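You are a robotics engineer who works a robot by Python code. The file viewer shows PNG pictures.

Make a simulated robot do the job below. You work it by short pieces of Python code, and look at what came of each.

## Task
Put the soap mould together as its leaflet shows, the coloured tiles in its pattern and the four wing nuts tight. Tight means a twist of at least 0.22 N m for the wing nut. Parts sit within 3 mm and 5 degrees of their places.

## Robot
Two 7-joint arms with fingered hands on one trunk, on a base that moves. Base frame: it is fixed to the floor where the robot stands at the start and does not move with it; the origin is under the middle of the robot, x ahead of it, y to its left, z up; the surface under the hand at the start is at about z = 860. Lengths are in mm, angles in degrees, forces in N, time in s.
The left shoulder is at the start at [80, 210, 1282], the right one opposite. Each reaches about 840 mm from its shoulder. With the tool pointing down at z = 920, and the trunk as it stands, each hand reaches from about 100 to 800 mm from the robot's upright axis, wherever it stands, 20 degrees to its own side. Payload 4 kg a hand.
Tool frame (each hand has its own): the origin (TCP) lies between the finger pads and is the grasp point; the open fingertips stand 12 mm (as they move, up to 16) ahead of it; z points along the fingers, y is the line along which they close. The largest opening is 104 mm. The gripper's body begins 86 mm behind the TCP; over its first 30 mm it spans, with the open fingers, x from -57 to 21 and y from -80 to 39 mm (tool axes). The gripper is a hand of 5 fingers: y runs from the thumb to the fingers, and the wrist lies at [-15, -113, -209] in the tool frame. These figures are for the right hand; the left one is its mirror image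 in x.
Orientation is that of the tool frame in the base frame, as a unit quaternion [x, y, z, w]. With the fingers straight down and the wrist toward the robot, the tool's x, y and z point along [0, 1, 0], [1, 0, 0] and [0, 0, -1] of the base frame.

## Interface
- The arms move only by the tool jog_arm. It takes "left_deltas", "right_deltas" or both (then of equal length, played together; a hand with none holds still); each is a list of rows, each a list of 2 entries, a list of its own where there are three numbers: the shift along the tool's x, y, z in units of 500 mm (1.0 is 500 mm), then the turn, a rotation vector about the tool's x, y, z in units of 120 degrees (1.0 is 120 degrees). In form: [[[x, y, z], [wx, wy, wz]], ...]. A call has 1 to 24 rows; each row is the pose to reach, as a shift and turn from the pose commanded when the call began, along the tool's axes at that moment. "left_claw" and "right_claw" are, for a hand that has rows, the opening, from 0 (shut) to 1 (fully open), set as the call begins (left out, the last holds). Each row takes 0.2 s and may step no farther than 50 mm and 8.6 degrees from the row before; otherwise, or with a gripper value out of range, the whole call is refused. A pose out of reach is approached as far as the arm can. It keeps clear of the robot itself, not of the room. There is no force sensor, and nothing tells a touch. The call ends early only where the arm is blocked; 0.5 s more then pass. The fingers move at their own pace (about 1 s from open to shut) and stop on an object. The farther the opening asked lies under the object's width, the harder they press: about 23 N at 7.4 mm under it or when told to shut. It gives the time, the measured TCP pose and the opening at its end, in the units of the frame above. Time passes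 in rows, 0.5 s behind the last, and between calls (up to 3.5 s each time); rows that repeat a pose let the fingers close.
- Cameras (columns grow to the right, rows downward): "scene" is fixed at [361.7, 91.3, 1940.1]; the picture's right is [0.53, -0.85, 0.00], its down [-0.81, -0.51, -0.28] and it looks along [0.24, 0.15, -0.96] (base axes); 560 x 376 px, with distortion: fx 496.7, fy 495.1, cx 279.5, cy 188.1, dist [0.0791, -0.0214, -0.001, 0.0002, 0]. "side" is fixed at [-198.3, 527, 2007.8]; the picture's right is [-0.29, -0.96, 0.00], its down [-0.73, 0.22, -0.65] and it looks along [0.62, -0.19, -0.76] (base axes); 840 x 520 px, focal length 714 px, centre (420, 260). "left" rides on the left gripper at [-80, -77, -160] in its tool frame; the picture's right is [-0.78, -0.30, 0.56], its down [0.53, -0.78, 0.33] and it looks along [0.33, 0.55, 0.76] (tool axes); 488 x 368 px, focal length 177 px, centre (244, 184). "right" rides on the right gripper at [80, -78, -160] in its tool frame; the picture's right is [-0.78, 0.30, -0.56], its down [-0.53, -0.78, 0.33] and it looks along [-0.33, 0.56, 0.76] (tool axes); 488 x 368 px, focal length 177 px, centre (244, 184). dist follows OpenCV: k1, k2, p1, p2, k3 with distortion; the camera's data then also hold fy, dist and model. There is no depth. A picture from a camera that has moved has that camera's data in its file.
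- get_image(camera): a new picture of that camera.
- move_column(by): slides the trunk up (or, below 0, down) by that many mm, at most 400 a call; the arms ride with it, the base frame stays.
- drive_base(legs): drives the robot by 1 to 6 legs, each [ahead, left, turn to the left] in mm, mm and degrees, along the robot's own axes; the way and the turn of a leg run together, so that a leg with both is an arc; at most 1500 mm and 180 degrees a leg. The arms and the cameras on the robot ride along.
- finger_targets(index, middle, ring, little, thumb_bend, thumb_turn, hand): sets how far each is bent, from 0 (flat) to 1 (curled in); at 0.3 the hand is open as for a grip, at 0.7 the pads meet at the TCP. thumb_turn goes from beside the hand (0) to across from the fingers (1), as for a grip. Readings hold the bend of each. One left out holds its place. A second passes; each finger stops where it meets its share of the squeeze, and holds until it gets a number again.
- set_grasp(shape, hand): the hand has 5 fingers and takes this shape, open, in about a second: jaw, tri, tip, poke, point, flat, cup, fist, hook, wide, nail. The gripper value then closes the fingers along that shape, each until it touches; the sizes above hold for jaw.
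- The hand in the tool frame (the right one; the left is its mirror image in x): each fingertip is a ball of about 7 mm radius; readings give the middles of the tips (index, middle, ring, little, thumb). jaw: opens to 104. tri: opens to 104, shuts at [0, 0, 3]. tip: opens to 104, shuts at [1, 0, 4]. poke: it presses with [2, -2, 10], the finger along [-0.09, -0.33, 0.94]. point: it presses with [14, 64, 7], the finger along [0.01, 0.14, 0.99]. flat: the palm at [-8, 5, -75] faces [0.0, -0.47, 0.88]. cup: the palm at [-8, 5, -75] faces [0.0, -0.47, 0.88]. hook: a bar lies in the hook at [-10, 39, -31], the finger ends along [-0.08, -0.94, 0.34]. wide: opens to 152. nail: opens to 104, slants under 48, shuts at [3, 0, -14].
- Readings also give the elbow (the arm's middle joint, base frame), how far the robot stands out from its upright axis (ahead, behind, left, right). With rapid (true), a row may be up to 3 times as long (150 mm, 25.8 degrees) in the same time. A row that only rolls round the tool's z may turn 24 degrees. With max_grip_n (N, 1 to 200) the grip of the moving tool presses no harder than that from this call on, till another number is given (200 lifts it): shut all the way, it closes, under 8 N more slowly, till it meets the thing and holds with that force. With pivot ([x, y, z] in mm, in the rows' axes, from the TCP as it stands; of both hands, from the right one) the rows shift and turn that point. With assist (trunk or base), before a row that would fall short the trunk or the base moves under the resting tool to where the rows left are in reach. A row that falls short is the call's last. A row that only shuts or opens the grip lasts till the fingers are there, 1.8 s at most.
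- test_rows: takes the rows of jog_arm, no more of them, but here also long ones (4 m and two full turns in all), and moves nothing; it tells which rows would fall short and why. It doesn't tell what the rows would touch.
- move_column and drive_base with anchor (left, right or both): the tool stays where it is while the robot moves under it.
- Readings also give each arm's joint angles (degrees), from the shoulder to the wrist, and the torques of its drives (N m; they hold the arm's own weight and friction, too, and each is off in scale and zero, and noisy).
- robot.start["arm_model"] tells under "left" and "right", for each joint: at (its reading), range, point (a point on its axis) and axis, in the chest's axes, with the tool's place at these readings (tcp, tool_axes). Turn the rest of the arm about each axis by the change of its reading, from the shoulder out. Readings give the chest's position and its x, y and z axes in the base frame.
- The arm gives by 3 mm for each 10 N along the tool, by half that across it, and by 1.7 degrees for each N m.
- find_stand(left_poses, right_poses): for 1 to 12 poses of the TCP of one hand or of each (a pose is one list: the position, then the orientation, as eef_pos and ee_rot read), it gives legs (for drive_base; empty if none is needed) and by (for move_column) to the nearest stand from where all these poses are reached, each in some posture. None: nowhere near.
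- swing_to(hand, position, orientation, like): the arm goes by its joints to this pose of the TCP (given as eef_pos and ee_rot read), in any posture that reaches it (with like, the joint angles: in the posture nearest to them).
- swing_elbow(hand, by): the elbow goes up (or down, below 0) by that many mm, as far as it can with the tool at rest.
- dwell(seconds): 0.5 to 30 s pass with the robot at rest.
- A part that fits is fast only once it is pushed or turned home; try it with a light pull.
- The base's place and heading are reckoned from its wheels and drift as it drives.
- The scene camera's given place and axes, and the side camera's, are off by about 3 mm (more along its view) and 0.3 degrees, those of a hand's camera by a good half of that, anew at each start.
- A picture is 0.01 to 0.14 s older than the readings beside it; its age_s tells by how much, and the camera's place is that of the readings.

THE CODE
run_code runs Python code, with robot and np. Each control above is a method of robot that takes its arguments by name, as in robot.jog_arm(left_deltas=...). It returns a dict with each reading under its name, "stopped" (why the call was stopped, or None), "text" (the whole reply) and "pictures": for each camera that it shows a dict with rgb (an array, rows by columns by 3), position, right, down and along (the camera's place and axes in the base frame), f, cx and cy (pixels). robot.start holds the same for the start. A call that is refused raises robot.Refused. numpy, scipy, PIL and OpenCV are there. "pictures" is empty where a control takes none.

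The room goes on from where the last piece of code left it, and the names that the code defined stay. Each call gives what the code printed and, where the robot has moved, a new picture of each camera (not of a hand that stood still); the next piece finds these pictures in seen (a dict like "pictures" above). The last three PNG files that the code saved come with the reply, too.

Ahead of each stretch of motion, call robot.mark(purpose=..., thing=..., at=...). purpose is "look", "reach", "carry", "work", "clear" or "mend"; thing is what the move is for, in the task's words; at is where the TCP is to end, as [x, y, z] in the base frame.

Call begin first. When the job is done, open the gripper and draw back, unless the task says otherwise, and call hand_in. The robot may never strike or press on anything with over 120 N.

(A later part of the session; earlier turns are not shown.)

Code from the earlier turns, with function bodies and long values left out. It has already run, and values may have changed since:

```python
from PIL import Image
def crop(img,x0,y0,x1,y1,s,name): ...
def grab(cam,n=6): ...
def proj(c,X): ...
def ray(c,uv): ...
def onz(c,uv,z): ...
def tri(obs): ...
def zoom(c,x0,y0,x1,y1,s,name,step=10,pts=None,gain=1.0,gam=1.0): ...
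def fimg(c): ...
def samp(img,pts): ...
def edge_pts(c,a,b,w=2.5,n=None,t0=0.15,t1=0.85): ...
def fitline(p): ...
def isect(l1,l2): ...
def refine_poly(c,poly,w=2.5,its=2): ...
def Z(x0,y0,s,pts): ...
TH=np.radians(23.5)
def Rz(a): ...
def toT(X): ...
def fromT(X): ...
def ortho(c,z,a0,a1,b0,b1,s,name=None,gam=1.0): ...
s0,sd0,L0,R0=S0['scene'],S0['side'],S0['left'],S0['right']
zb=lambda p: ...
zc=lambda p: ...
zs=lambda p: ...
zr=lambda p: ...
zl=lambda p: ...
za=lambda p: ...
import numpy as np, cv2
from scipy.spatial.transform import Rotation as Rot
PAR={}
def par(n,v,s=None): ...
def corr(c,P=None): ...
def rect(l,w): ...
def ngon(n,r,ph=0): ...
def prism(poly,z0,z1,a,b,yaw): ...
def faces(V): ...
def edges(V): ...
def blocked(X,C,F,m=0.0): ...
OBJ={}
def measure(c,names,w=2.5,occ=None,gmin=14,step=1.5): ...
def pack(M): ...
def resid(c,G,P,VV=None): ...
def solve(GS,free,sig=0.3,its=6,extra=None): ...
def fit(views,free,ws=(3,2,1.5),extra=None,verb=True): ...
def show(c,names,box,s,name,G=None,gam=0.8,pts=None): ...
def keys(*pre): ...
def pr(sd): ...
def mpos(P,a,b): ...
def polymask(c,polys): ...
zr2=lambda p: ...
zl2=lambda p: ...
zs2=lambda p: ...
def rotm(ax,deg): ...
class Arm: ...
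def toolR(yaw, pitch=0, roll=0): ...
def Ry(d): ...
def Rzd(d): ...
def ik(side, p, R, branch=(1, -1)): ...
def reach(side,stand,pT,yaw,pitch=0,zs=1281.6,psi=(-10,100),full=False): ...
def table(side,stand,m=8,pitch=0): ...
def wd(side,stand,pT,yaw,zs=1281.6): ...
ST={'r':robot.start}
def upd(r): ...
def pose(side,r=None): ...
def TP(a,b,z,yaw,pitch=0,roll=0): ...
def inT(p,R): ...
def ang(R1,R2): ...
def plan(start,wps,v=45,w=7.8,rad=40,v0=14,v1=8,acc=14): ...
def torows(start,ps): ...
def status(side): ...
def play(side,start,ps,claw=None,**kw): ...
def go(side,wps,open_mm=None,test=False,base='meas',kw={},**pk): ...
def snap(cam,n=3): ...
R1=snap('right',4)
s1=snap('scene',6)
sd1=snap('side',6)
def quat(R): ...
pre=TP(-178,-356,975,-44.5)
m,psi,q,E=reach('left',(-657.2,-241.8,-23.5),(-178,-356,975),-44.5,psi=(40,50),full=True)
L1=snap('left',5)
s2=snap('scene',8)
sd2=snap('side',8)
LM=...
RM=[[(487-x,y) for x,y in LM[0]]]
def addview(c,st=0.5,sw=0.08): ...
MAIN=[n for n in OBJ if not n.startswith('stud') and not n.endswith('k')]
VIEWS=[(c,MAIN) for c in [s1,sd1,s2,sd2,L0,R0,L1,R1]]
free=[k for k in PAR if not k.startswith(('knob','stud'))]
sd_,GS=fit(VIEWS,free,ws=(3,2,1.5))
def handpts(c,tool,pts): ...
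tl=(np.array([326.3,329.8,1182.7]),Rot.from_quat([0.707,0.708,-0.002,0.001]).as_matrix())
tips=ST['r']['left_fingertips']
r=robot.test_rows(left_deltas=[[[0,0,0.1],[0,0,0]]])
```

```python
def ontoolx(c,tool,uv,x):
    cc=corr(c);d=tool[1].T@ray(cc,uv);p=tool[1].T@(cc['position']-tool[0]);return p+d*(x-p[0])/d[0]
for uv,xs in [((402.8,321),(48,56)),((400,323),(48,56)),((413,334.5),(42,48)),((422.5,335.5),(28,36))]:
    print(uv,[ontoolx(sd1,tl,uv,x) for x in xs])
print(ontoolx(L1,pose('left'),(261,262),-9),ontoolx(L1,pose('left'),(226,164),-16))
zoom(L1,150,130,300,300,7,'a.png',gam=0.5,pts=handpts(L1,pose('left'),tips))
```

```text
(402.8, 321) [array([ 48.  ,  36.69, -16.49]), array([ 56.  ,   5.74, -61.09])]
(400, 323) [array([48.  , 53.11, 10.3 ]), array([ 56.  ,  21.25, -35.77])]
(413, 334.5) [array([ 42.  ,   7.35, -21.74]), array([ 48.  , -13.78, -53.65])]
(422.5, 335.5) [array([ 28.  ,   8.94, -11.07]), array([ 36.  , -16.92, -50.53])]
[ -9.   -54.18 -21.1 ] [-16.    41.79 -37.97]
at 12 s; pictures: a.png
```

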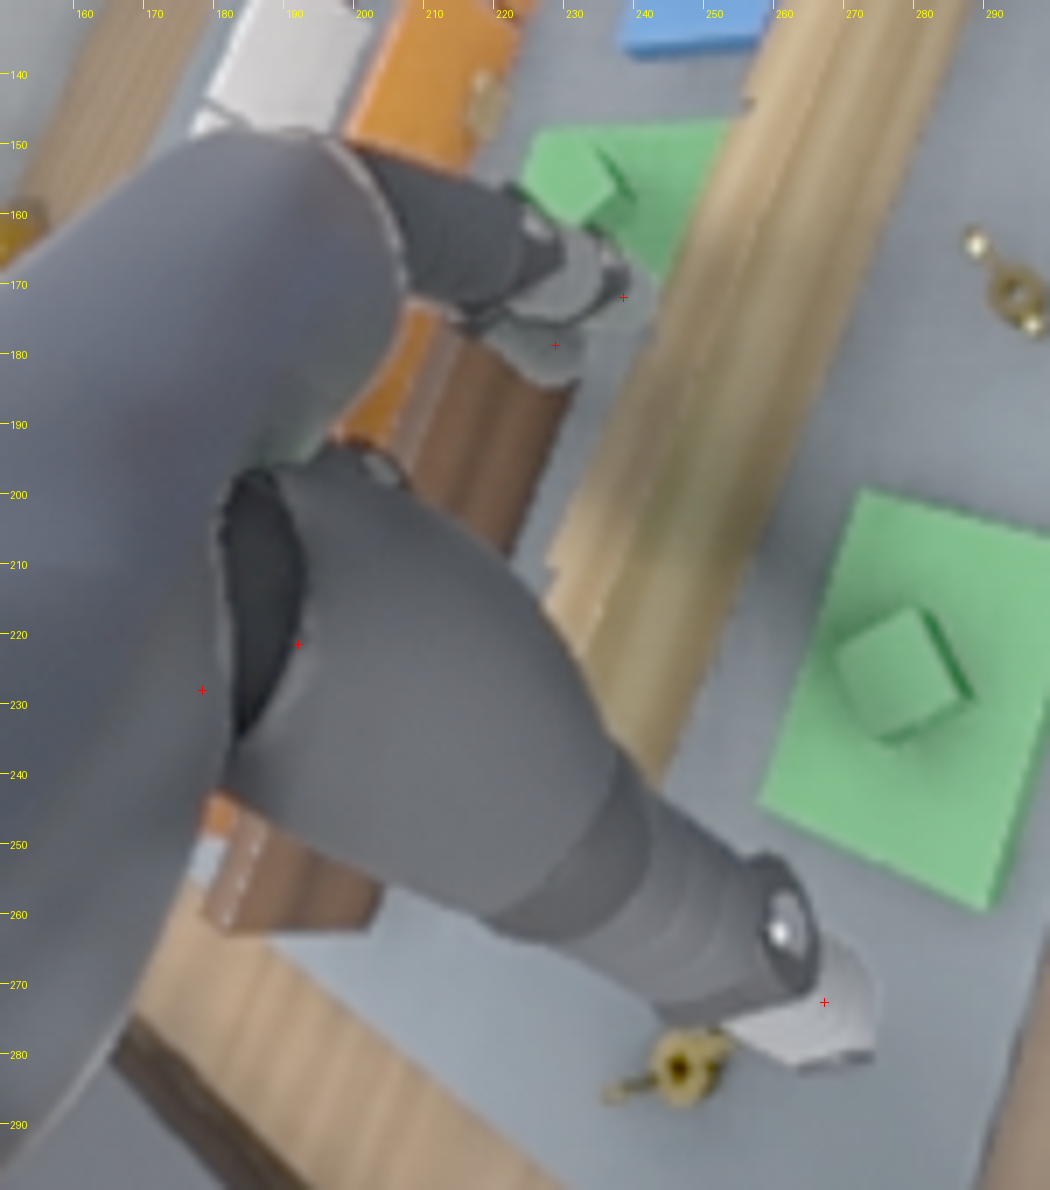

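```python
OBJ['base']['mode']='sil';PAR['m.L']=331;PAR['m.W']=213;PAR['m.z']=882
n='grn2';g=TP(PAR[n+'.a'],PAR[n+'.b'],900,PAR[n+'.yaw']+45)
go('left',[g],open_mm=40,v=16,v0=6,v1=5,acc=5);print(ST['r']['left_fingertips'],inT(*g))
L2=snap('left',4);zoom(L2,170,130,340,300,7,'a.png',gam=0.7,pts=handpts(L2,pose('left'),ST['r']['left_fingertips']))
```

```text
t=13.5 left T [-177.42 -357.42  900.5   -44.18    0.2     0.16] w 40.4 q [48.0, 37.1, -86.6, 100.2, 21.5, -66.7, 26.7] elbowT [-342.    9. 1044.] stopped None
[[-9.2, 27.1, 4.8], [7.9, 26.8, 3.3], [24.7, -6.6, -55.5], [35.6, -8.5, -61.7], [0.3, -27.5, 2.4]] [-177.41 -355.22  900.    -44.44    0.      0.  ]
at 13 s; pictures: scene, left, side, a.png
```

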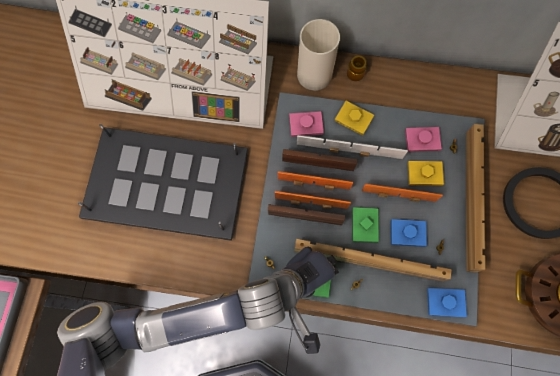

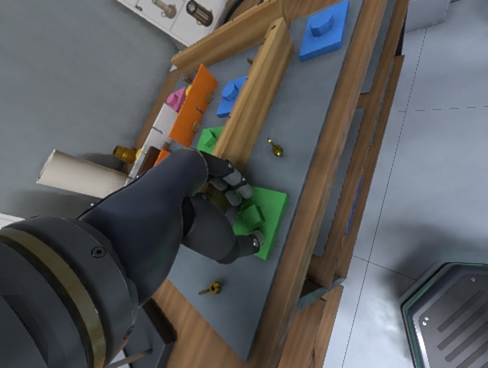

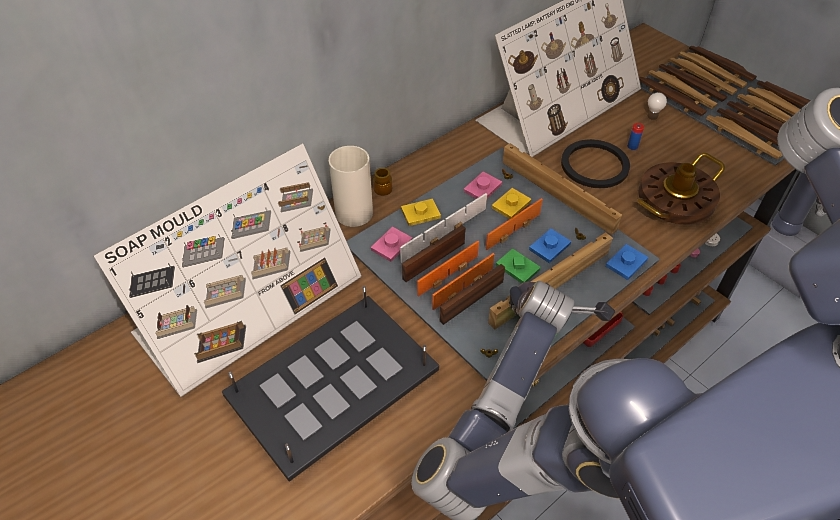

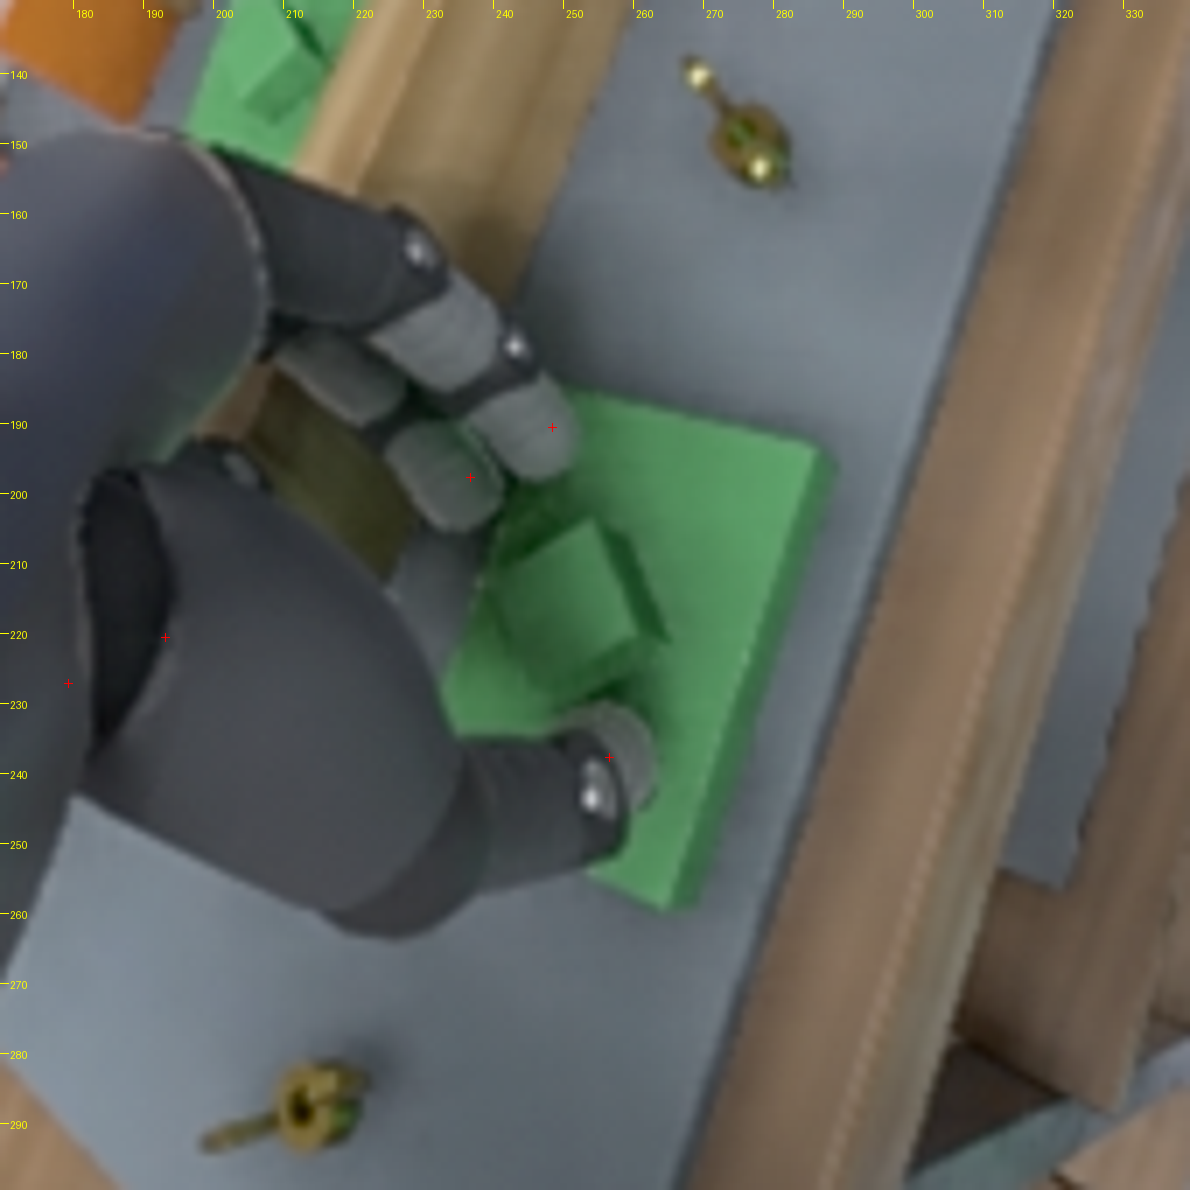

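```python
def handmask(c):
    side=c['name'];m=np.zeros((368,488),np.uint8);tp=handpts(c,c['tool'],c['tips'])
    if side=='right': tp=np.c_[487-tp[:,0],tp[:,1]]
    w=c['tips'][0,1]-c['tips'][4,1]-14
    def circ(p,r): return [(p[0]+r*np.cos(t),p[1]+r*np.sin(t)) for t in np.arange(0,6.28,0.4)]
    def hull(p): cv2.fillConvexPoly(m,cv2.convexHull(np.round(p).astype(np.int32)),1)
    cv2.fillPoly(m,[np.array([(0,218),(75,213),(158,157),(180,145),(200,146),(211,165),(209,185),(200,196),(184,245),(168,282),(143,310),(115,368),(0,368)],np.int32)],1)
    ip=(253+(w-40)*0.094,243+(w-40)*0.31)
    hull([(180,195),(205,190),(226,212),(236,235),(240,260),(225,267),(178,246)])
    hull(circ((232,246+(w-40)*0.1),16)+circ(ip,11)+circ(tp[4],9))
    hull([(198,147),(230,157),(207,184),(222,195)]+circ(tp[0]+[-1,1.5],8.5)+circ(tp[1]+[-1,1.5],9.5)+circ(((tp[0][0]+230)/2+3,(tp[0][1]+165)/2),7))
    if c['tips'][2,2]>-30: hull([(207,184)]+circ(tp[2],9)+circ(tp[3],9))
    c['mask']=(m[:,::-1] if side=='right' else m)>0
handmask(L2);addview(L2)
VIEWS.append((L2,MAIN))
for k in ['grn2k','blu2k']: OBJ[k]['mg']=1.5
free=[k for k in PAR if not k.startswith(('knob','stud'))]
sd_,GS=fit(VIEWS,free,ws=(3,2,1.5));pr({k:v for k,v in sd_.items() if k.startswith(('left','z.','m.','tile','grn2','blu2','v','L0'))})
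show(L2,['grn2','grn2k','wA','mat'],(170,130,340,300),7,'a.png',GS[-1][1]);show(sd2,MAIN,(210,275,450,490),6,'b.png',GS[3][1])
```

```text
median px 0.07 n 8094 [('scene', 1408), ('side', 1255), ('scene', 1304), ('side', 1270), ('left', 826), ('right', 658), ('left', 559), ('right', 456), ('left', 358)]
left.t0=1.73(0.98)  left.w0=0.09(0.07)  left.t1=2.78(0.90)  left.w1=-0.08(0.06)  left.t2=-1.20(1.32)  left.w2=-0.00(0.07)  z.mat=870.33(1.43)  m.a=-7.86(1.12)  m.b=-2.20(1.02)  m.yaw=-0.04(0.08)  m.pa=79.91(0.08)  m.pb=59.97(0.06)  m.padl=59.93(0.09)  m.padw=39.58(0.07)  m.padz=885.08(1.43)  m.z=878.74(1.47)  m.L=334.83(0.39)  m.W=216.91(0.37)  tile.l=73.56(0.12)  tile.w=53.53(0.11)  tile.h=10.53(0.15)  grn2.a=-178.08(0.93)  grn2.b=-355.13(0.83)  grn2.yaw=-89.44(0.23)  blu2.a=-177.27(0.94)  blu2.b=-635.07(0.82)  blu2.yaw=-84.11(0.20)  L0.t0=-0.18(0.42)  L0.w0=0.03(0.05)  L0.t1=0.20(0.41)  L0.w1=0.04(0.05)  L0.t2=0.27(0.39)  L0.w2=-0.01(0.05)  v4.t0=0.40(0.36)  v4.w0=0.00(0.05)  v4.t1=-0.52(0.36)  v4.w1=-0.10(0.05)  v4.t2=-0.25(0.33)  v4.w2=-0.04(0.05)  v1.t0=0.13(0.47)  v1.w0=0.01(0.06)  v1.t1=0.36(0.47)  v1.w1=-0.08(0.06)  v1.t2=0.03(0.46)  v1.w2=-0.00(0.06)  v7.t0=-0.07(0.36)  v7.w0=-0.02(0.05)  v7.t1=0.56(0.36)  v7.w1=0.04(0.05)  v7.t2=-0.07(0.34)  v7.w2=0.05(0.05)
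at 13 s; pictures: a.png, b.png
```

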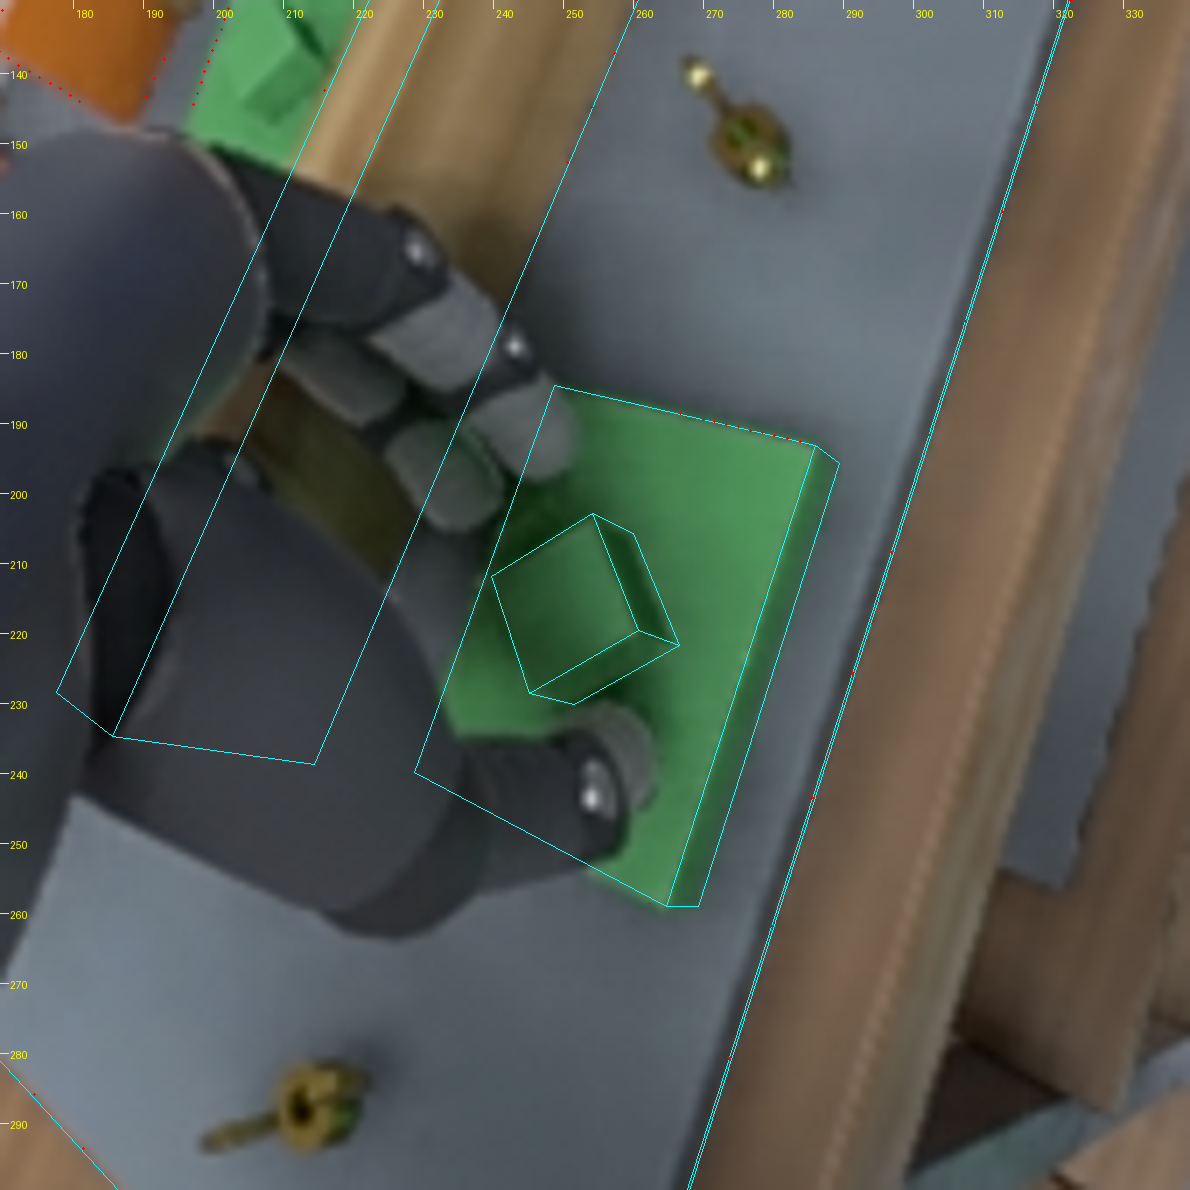

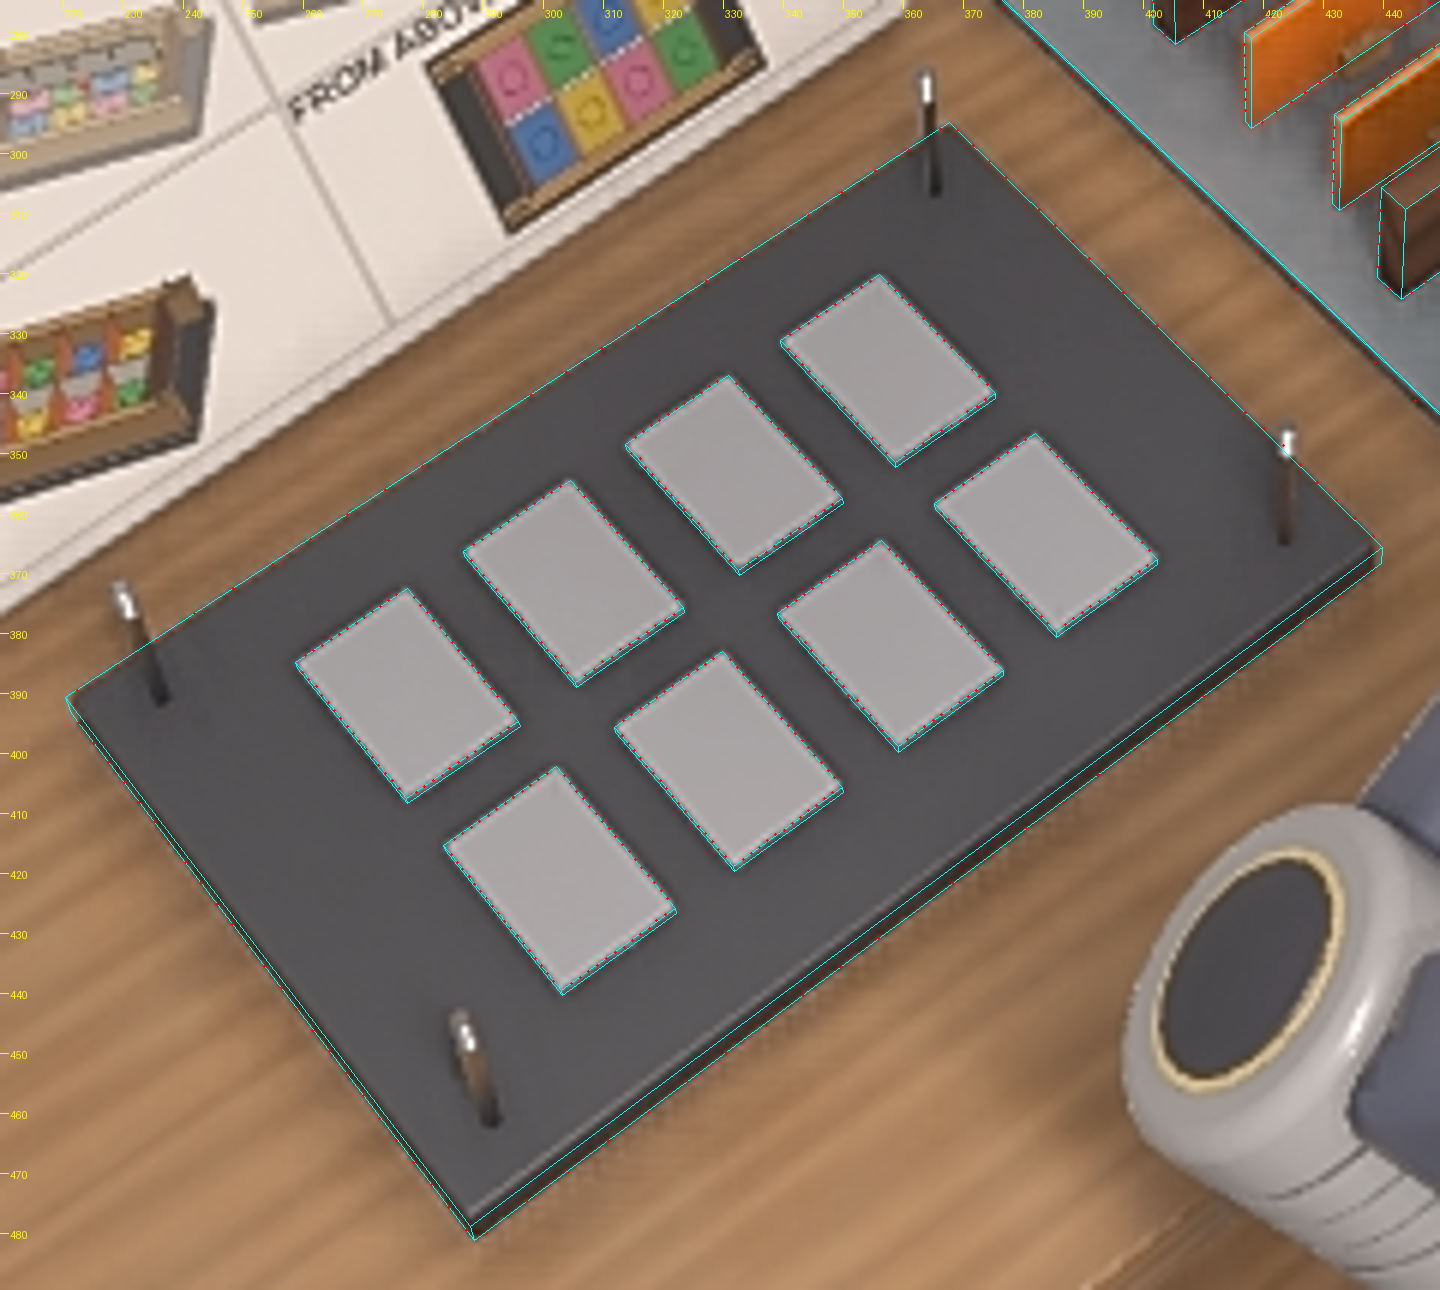

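```python
def true_tool(c):
    P=dict(PAR)
    for i in range(3): P[c['vid']+'.t%d'%i]=0;P[c['vid']+'.w%d'%i]=0
    a=corr(c,P);b=corr(c);Ra=np.stack([a['right'],a['down'],a['along']],1);Rb=np.stack([b['right'],b['down'],b['along']],1)
    D=Rb@Ra.T;p,R=c['tool'];return b['position']+D@(p-a['position']),D@R
print(inT(*true_tool(L2)))
def hold(side,claw,n=1,**kw):
    r=upd(robot.jog_arm(**{side+'_deltas':[[[0,0,0],[0,0,0]]]*n,side+'_claw':claw/104},**kw));return r
g=TP(PAR[n+'.a'],PAR[n+'.b'],893.3,PAR[n+'.yaw']+45)
st=true_tool(L2);play('left',st,plan(st,[g],v=5,v0=5,v1=4));status('left')
hold('left',0);status('left');print(ST['r']['left_fingertips'])
L3=snap('left',3);zoom(L3,170,130,340,300,7,'a.png',gam=0.7,pts=handpts(L3,pose('left'),ST['r']['left_fingertips']))
def padT(i): return mpos(PAR,(0.5-i//4)*80,(1.5-i%4)*60)
a,b,y=padT(1)
wps=[TP(PAR[n+'.a']-3,PAR[n+'.b'],975,-44.5),TP(-60,-150,985,0),TP(a,b,975,45),TP(a,b,925,45)]
go('left',wps,test=True)
```

```text
[-177.62 -356.85  900.33  -44.22    0.16    0.19]
t=14.1 left T [-178.31 -354.96  893.8   -44.18    0.09    0.13] w 40.8 q [49.1, 36.4, -87.5, 99.7, 21.0, -65.5, 26.2] elbowT [-351.   10. 1039.] stopped None
t=16.0 left T [-178.71 -355.11  893.6   -44.18    0.09    0.13] w 17.1 q [49.1, 36.3, -87.6, 99.7, 20.9, -65.5, 26.2] elbowT [-351.   10. 1039.] stopped None
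[[-8.7, 15.1, 2.9], [10.3, 14.1, 3.0], [24.7, -6.2, -60.0], [35.8, -7.0, -65.1], [-0.2, -16.4, 1.7]]
17 rows: every row is in reach
left fingertips at the last pose, as now bent (base frame): [[541.0, 534.0, 920.0], [523.0, 540.0, 920.0], [501.0, 526.0, 983.0], [490.0, 530.0, 989.0], [521.0, 508.0, 921.0]]
at 16 s; pictures: scene, left, side, a.png
```

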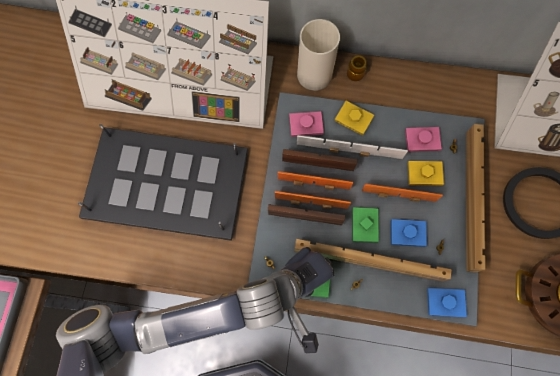

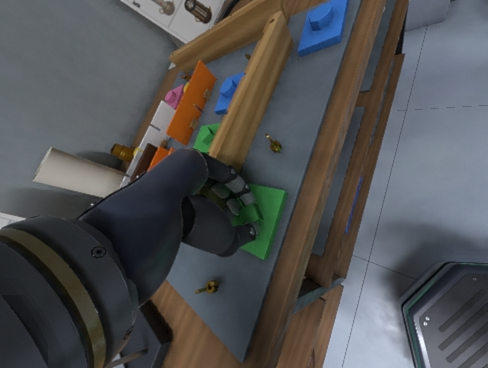

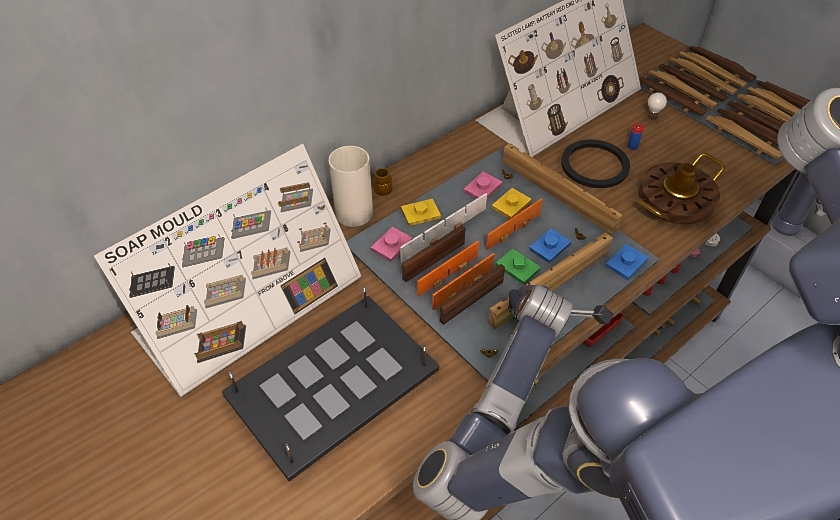

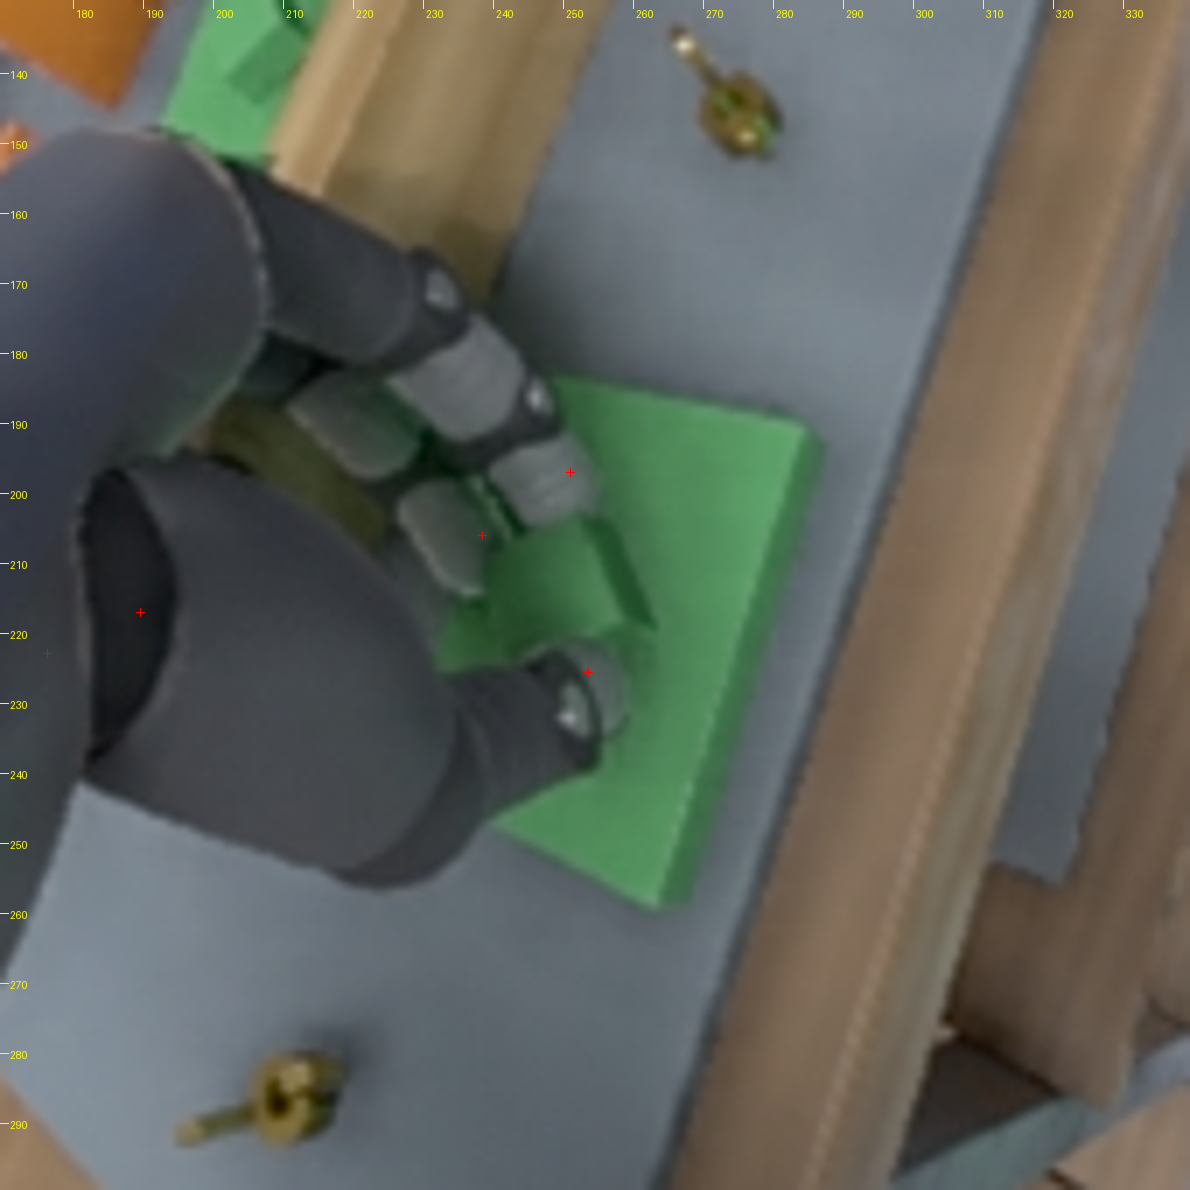

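```python
robot.mark(purpose='carry',thing='green tile',at=list(fromT([a,b,906])))
go('left',wps,v0=10,rad=35);print(ST['r']['left_fingertips'])
L4=snap('left',4);handmask(L4);s3=snap('scene',4);sd3=snap('side',4)
zoom(L4,150,90,400,340,5,'a.png',gam=0.7);zoom(sd3,250,290,420,450,7,'b.png',gam=0.7);zoom(s3,80,110,250,250,7,'c.png',gam=0.7)
```

```text
t=20.2 left T [ 34.67  30.05 922.6   44.71   0.09  -0.48] w 16.7 q [60.6, 48.5, -58.7, 70.5, 8.0, -80.3, 62.7] elbowT [-339.   65. 1077.] stopped None
[[-8.9, 13.9, 3.2], [9.1, 15.4, 3.2], [25.7, -4.3, -66.1], [36.7, -5.7, -71.1], [0.0, -15.0, 2.9]]
at 20 s; pictures: scene, left, side, a.png, b.png, c.png
```

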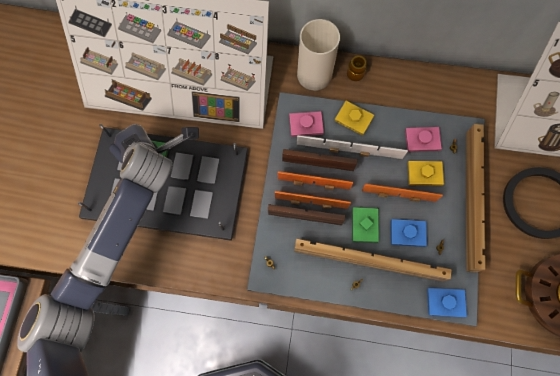

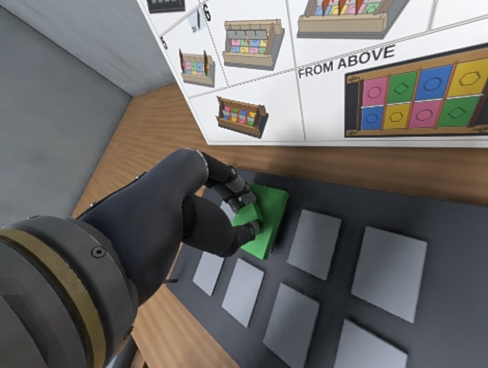

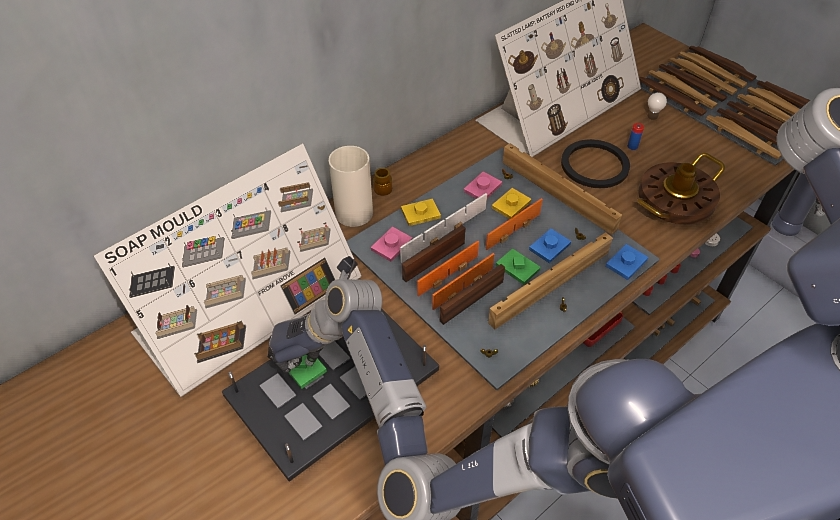

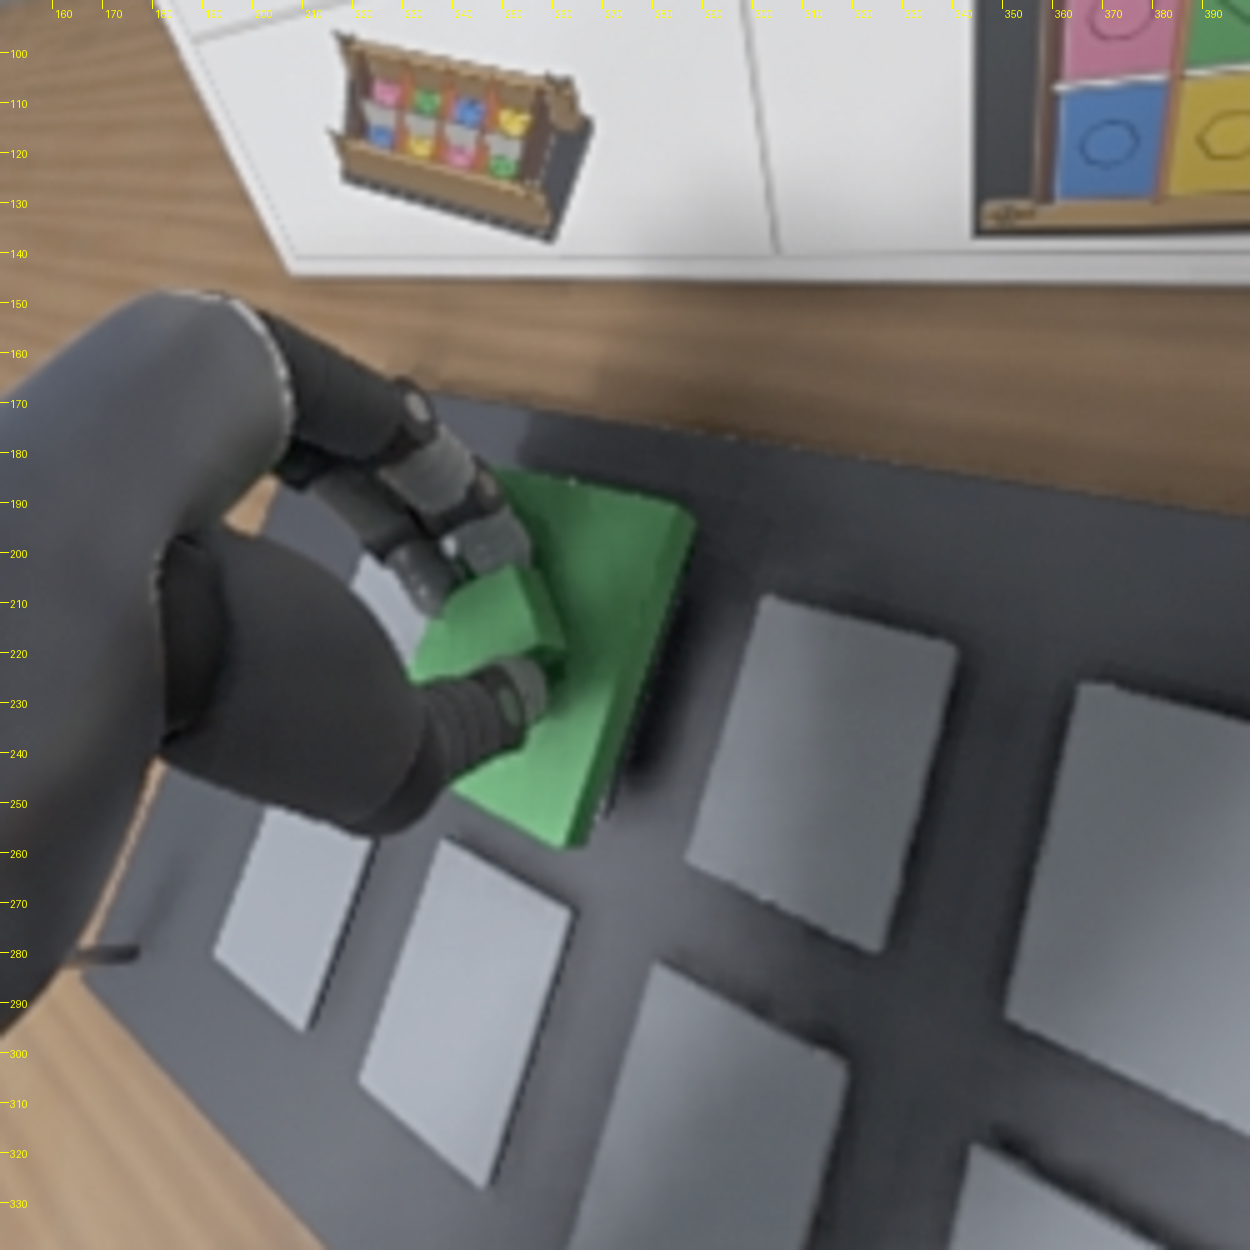

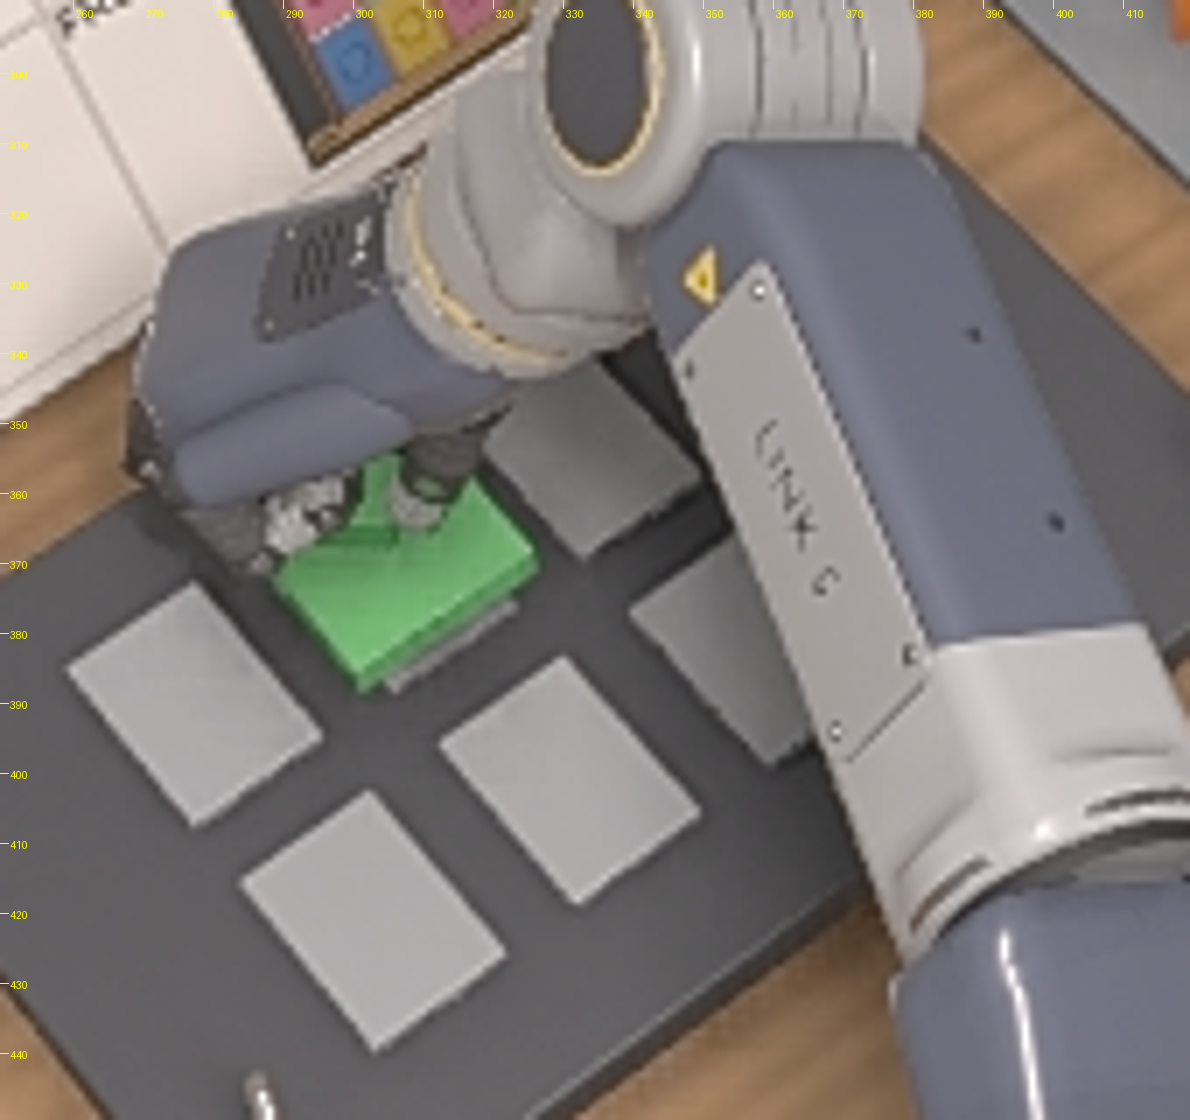

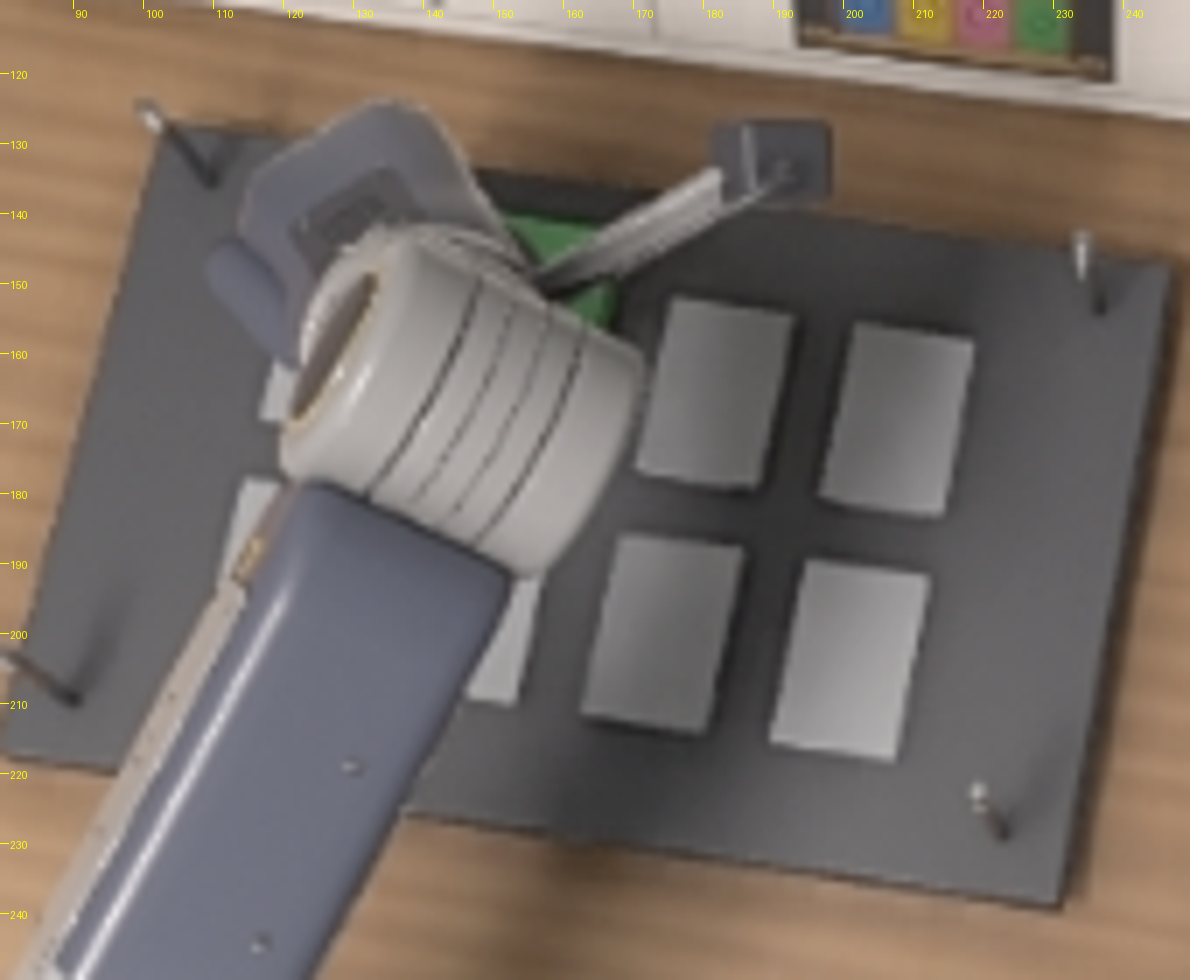

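```python
def armmask(c,r=None):
    r=r or ST['r'];cc=corr(c);m=np.zeros(c['rgb'].shape[:2],np.uint8)
    def caps(P,Rr):
        pts=[]
        for p,rad in zip(P,Rr):
            d=(p-cc['position'])@cc['along']
            if d<100: return
            u=proj(cc,p)[0];rr=rad*cc['f']/d*(1+0.5*np.sum(((u-[cc['cx'],cc['cy']])/cc['f'])**2))+1
            pts+=[(u[0]+rr*np.cos(t),u[1]+rr*np.sin(t)) for t in np.arange(0,6.28,0.3)]
        cv2.fillConvexPoly(m,cv2.convexHull(np.round(np.clip(pts,-3000,3000)).astype(np.int32)),1)
    ch=np.array(r['chest position']);CA=np.array(r['chest axes']).T
    for side,sg in [('left',1),('right',-1)]:
        p,R=pose(side,r);T=lambda v:p+R@(np.array(v,float)*[sg,1,1]);S=ch+CA@[77.5,210*sg,0];E=np.array(r[side+'_elbow']);W=T([15,-113,-209])
        if c['name']==side: continue
        caps([S,S+[0,0,130]],[100,100]);caps([S,E],[65,68]);caps([E,W],[58,52]);caps([W,T([15,-65,-145])],[60,42])
        caps([T(v) for v in [(-5,18,-80),(42,18,-80),(-3,-55,-125),(38,-55,-125)]],[20,19,24,24])
        caps([T([-80,-77,-160])],[26]);caps([T([-80,-77,-160]),T([0,-70,-150])],[12,14])
        tp=np.array(r[side+'_fingertips'])
        for i in range(4):
            if tp[i,2]>-30: caps([p+R@tp[i],p+R@(tp[i]*[1,0.5,0]+[0,20,-35]),p+R@[tp[i,0],22,-75]],[8,10,11])
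            else: caps([p+R@tp[i],p+R@[tp[i,0]+5,5,-36],p+R@[tp[i,0]+8,22,-75]],[9,10,11])
        ip=p+R@(tp[4]*[1,0.7,0]+[0,-16,-18]);caps([p+R@tp[4],ip],[8,10]);caps([ip,T([0,-40,-50])],[10,14]);caps([T([0,-40,-50]),T([0,-35,-95])],[14,22])
    caps([ch+CA@[x,y,z] for x in(-120,60) for y in(-160,160) for z in(-200,120)],[50]*8)
    c['mask']=(m>0)|(c['mask'] if c['name'] in('left','right') and 'mask' in c else False)
def held(name,dims,chroma=True,**kw):
    def f(P):
        l,w,h=dims(P);V=np.vstack([np.c_[rect(l,w),np.full(4,-h/2)],np.c_[rect(l,w),np.full(4,h/2)]])
        R=Rot.from_rotvec(np.radians([P[name+'.ra'],P[name+'.rb'],0])).as_matrix()@Rz(np.radians(P[name+'.yaw']))
        return fromT(V@R.T+[P[name+'.a'],P[name+'.b'],P[name+'.z']])
    OBJ[name]=dict(f=f,chroma=chroma,**kw)
def setpose(name,p,R,sp=(3,3,1.5),sr=(1.5,1.5,4)):
    RT=Rz(TH).T@R;yaw=np.arctan2(RT[1,0],RT[0,0]);rv=np.degrees(Rot.from_matrix(RT@Rz(-yaw)).as_rotvec());t=toT(p)
    for k,v,s in zip(['a','b','z','ra','rb','yaw'],[*t,rv[0],rv[1],np.degrees(yaw)+rv[2]],[*sp,*sr]): par(name+'.'+k,v,s)
def getpose(name,P=None):
    P=P or PAR
    return fromT([P[name+'.a'],P[name+'.b'],P[name+'.z']]),Rz(TH)@Rot.from_rotvec(np.radians([P[name+'.ra'],P[name+'.rb'],0])).as_matrix()@Rz(np.radians(P[name+'.yaw']))
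def mul(A,B): return A[0]+A[1]@B[0],A[1]@B[1]
def inv(A): return -A[1].T@A[0],A[1].T
def OP(a,b,z,yaw): return fromT([a,b,z]),Rz(TH+np.radians(yaw))
tdim=lambda P:(P['tile.l'],P['tile.w'],P['tile.h'])
PADS=['pad%d'%i for i in range(8)]
# global refit with the close view of the pads
armmask(s3);armmask(sd3);addview(L4)
held('H',tdim)
inh=mul(inv(L3['tool']),OP(PAR['grn2.a'],PAR['grn2.b'],PAR['z.mat']+PAR['tile.h']/2,PAR['grn2.yaw']))
setpose('H',*mul(pose('left'),inh));print({k:round(PAR[k],2) for k in keys('H.')})
VIEWS+=[(L4,PADS+['H'])]
V2=VIEWS+[(s3,PADS+['H']),(sd3,PADS+['H'])]
free=[k for k in PAR if not k.startswith(('knob','stud'))]
sd_,GS=fit(V2,free,ws=(3,2,1.5));pr({k:v for k,v in sd_.items() if k.startswith(('left','z.','m.','tile','H.',L4['vid']))})
print(inT(*true_tool(L4)),inT(*pose('left')),padT(1))
show(L4,['H']+PADS,(180,160,440,368),5,'a.png',GS[-3][1]);show(sd3,['H']+PADS,(250,330,370,440),9,'b.png',GS[-1][1])
Image.fromarray(np.hstack([(sd3['rgb']*(1-0.5*sd3['mask'][...,None]))[144:,150:700],(s3['rgb']*(1-0.5*s3['mask'][...,None]))]).astype(np.uint8)).save('c.png')
```

```text
{'H.a': 34.77, 'H.b': 30.49, 'H.z': 904.58, 'H.ra': -0.57, 'H.rb': -0.22, 'H.yaw': -0.55}
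median px 0.069 n 8915 [('scene', 1407), ('side', 1251), ('scene', 1304), ('side', 1269), ('left', 828), ('right', 658), ('left', 557), ('right', 458), ('left', 360), ('left', 464), ('scene', 147), ('side', 212)]
left.t0=1.57(0.69)  left.w0=0.06(0.06)  left.t1=3.83(0.56)  left.w1=-0.06(0.05)  left.t2=-1.52(0.90)  left.w2=-0.01(0.06)  z.mat=869.81(1.09)  m.a=-8.27(0.49)  m.b=-0.97(0.52)  m.yaw=-0.01(0.07)  m.pa=80.02(0.07)  m.pb=59.97(0.05)  m.padl=59.79(0.07)  m.padw=39.58(0.06)  m.padz=884.50(1.07)  m.z=878.11(1.13)  m.L=334.97(0.36)  m.W=217.02(0.35)  tile.l=73.59(0.12)  tile.w=53.55(0.11)  tile.h=10.53(0.15)  v9.t0=-0.34(0.43)  v9.w0=-0.03(0.07)  v9.t1=-0.05(0.45)  v9.w1=0.04(0.06)  v9.t2=-0.76(0.39)  v9.w2=0.04(0.06)  H.a=34.76(0.57)  H.b=29.96(0.72)  H.z=905.03(1.09)  H.ra=-0.96(1.17)  H.rb=-0.03(1.42)  H.yaw=-1.04(0.90)
[ 34.4   29.74 923.31  44.69   0.04  -0.52] [ 34.67  30.05 922.6   44.71   0.09  -0.48] (np.float64(31.73740095018184), np.float64(29.023089991424964), -0.006231260640612662)
at 20 s; pictures: a.png, b.png, c.png
```

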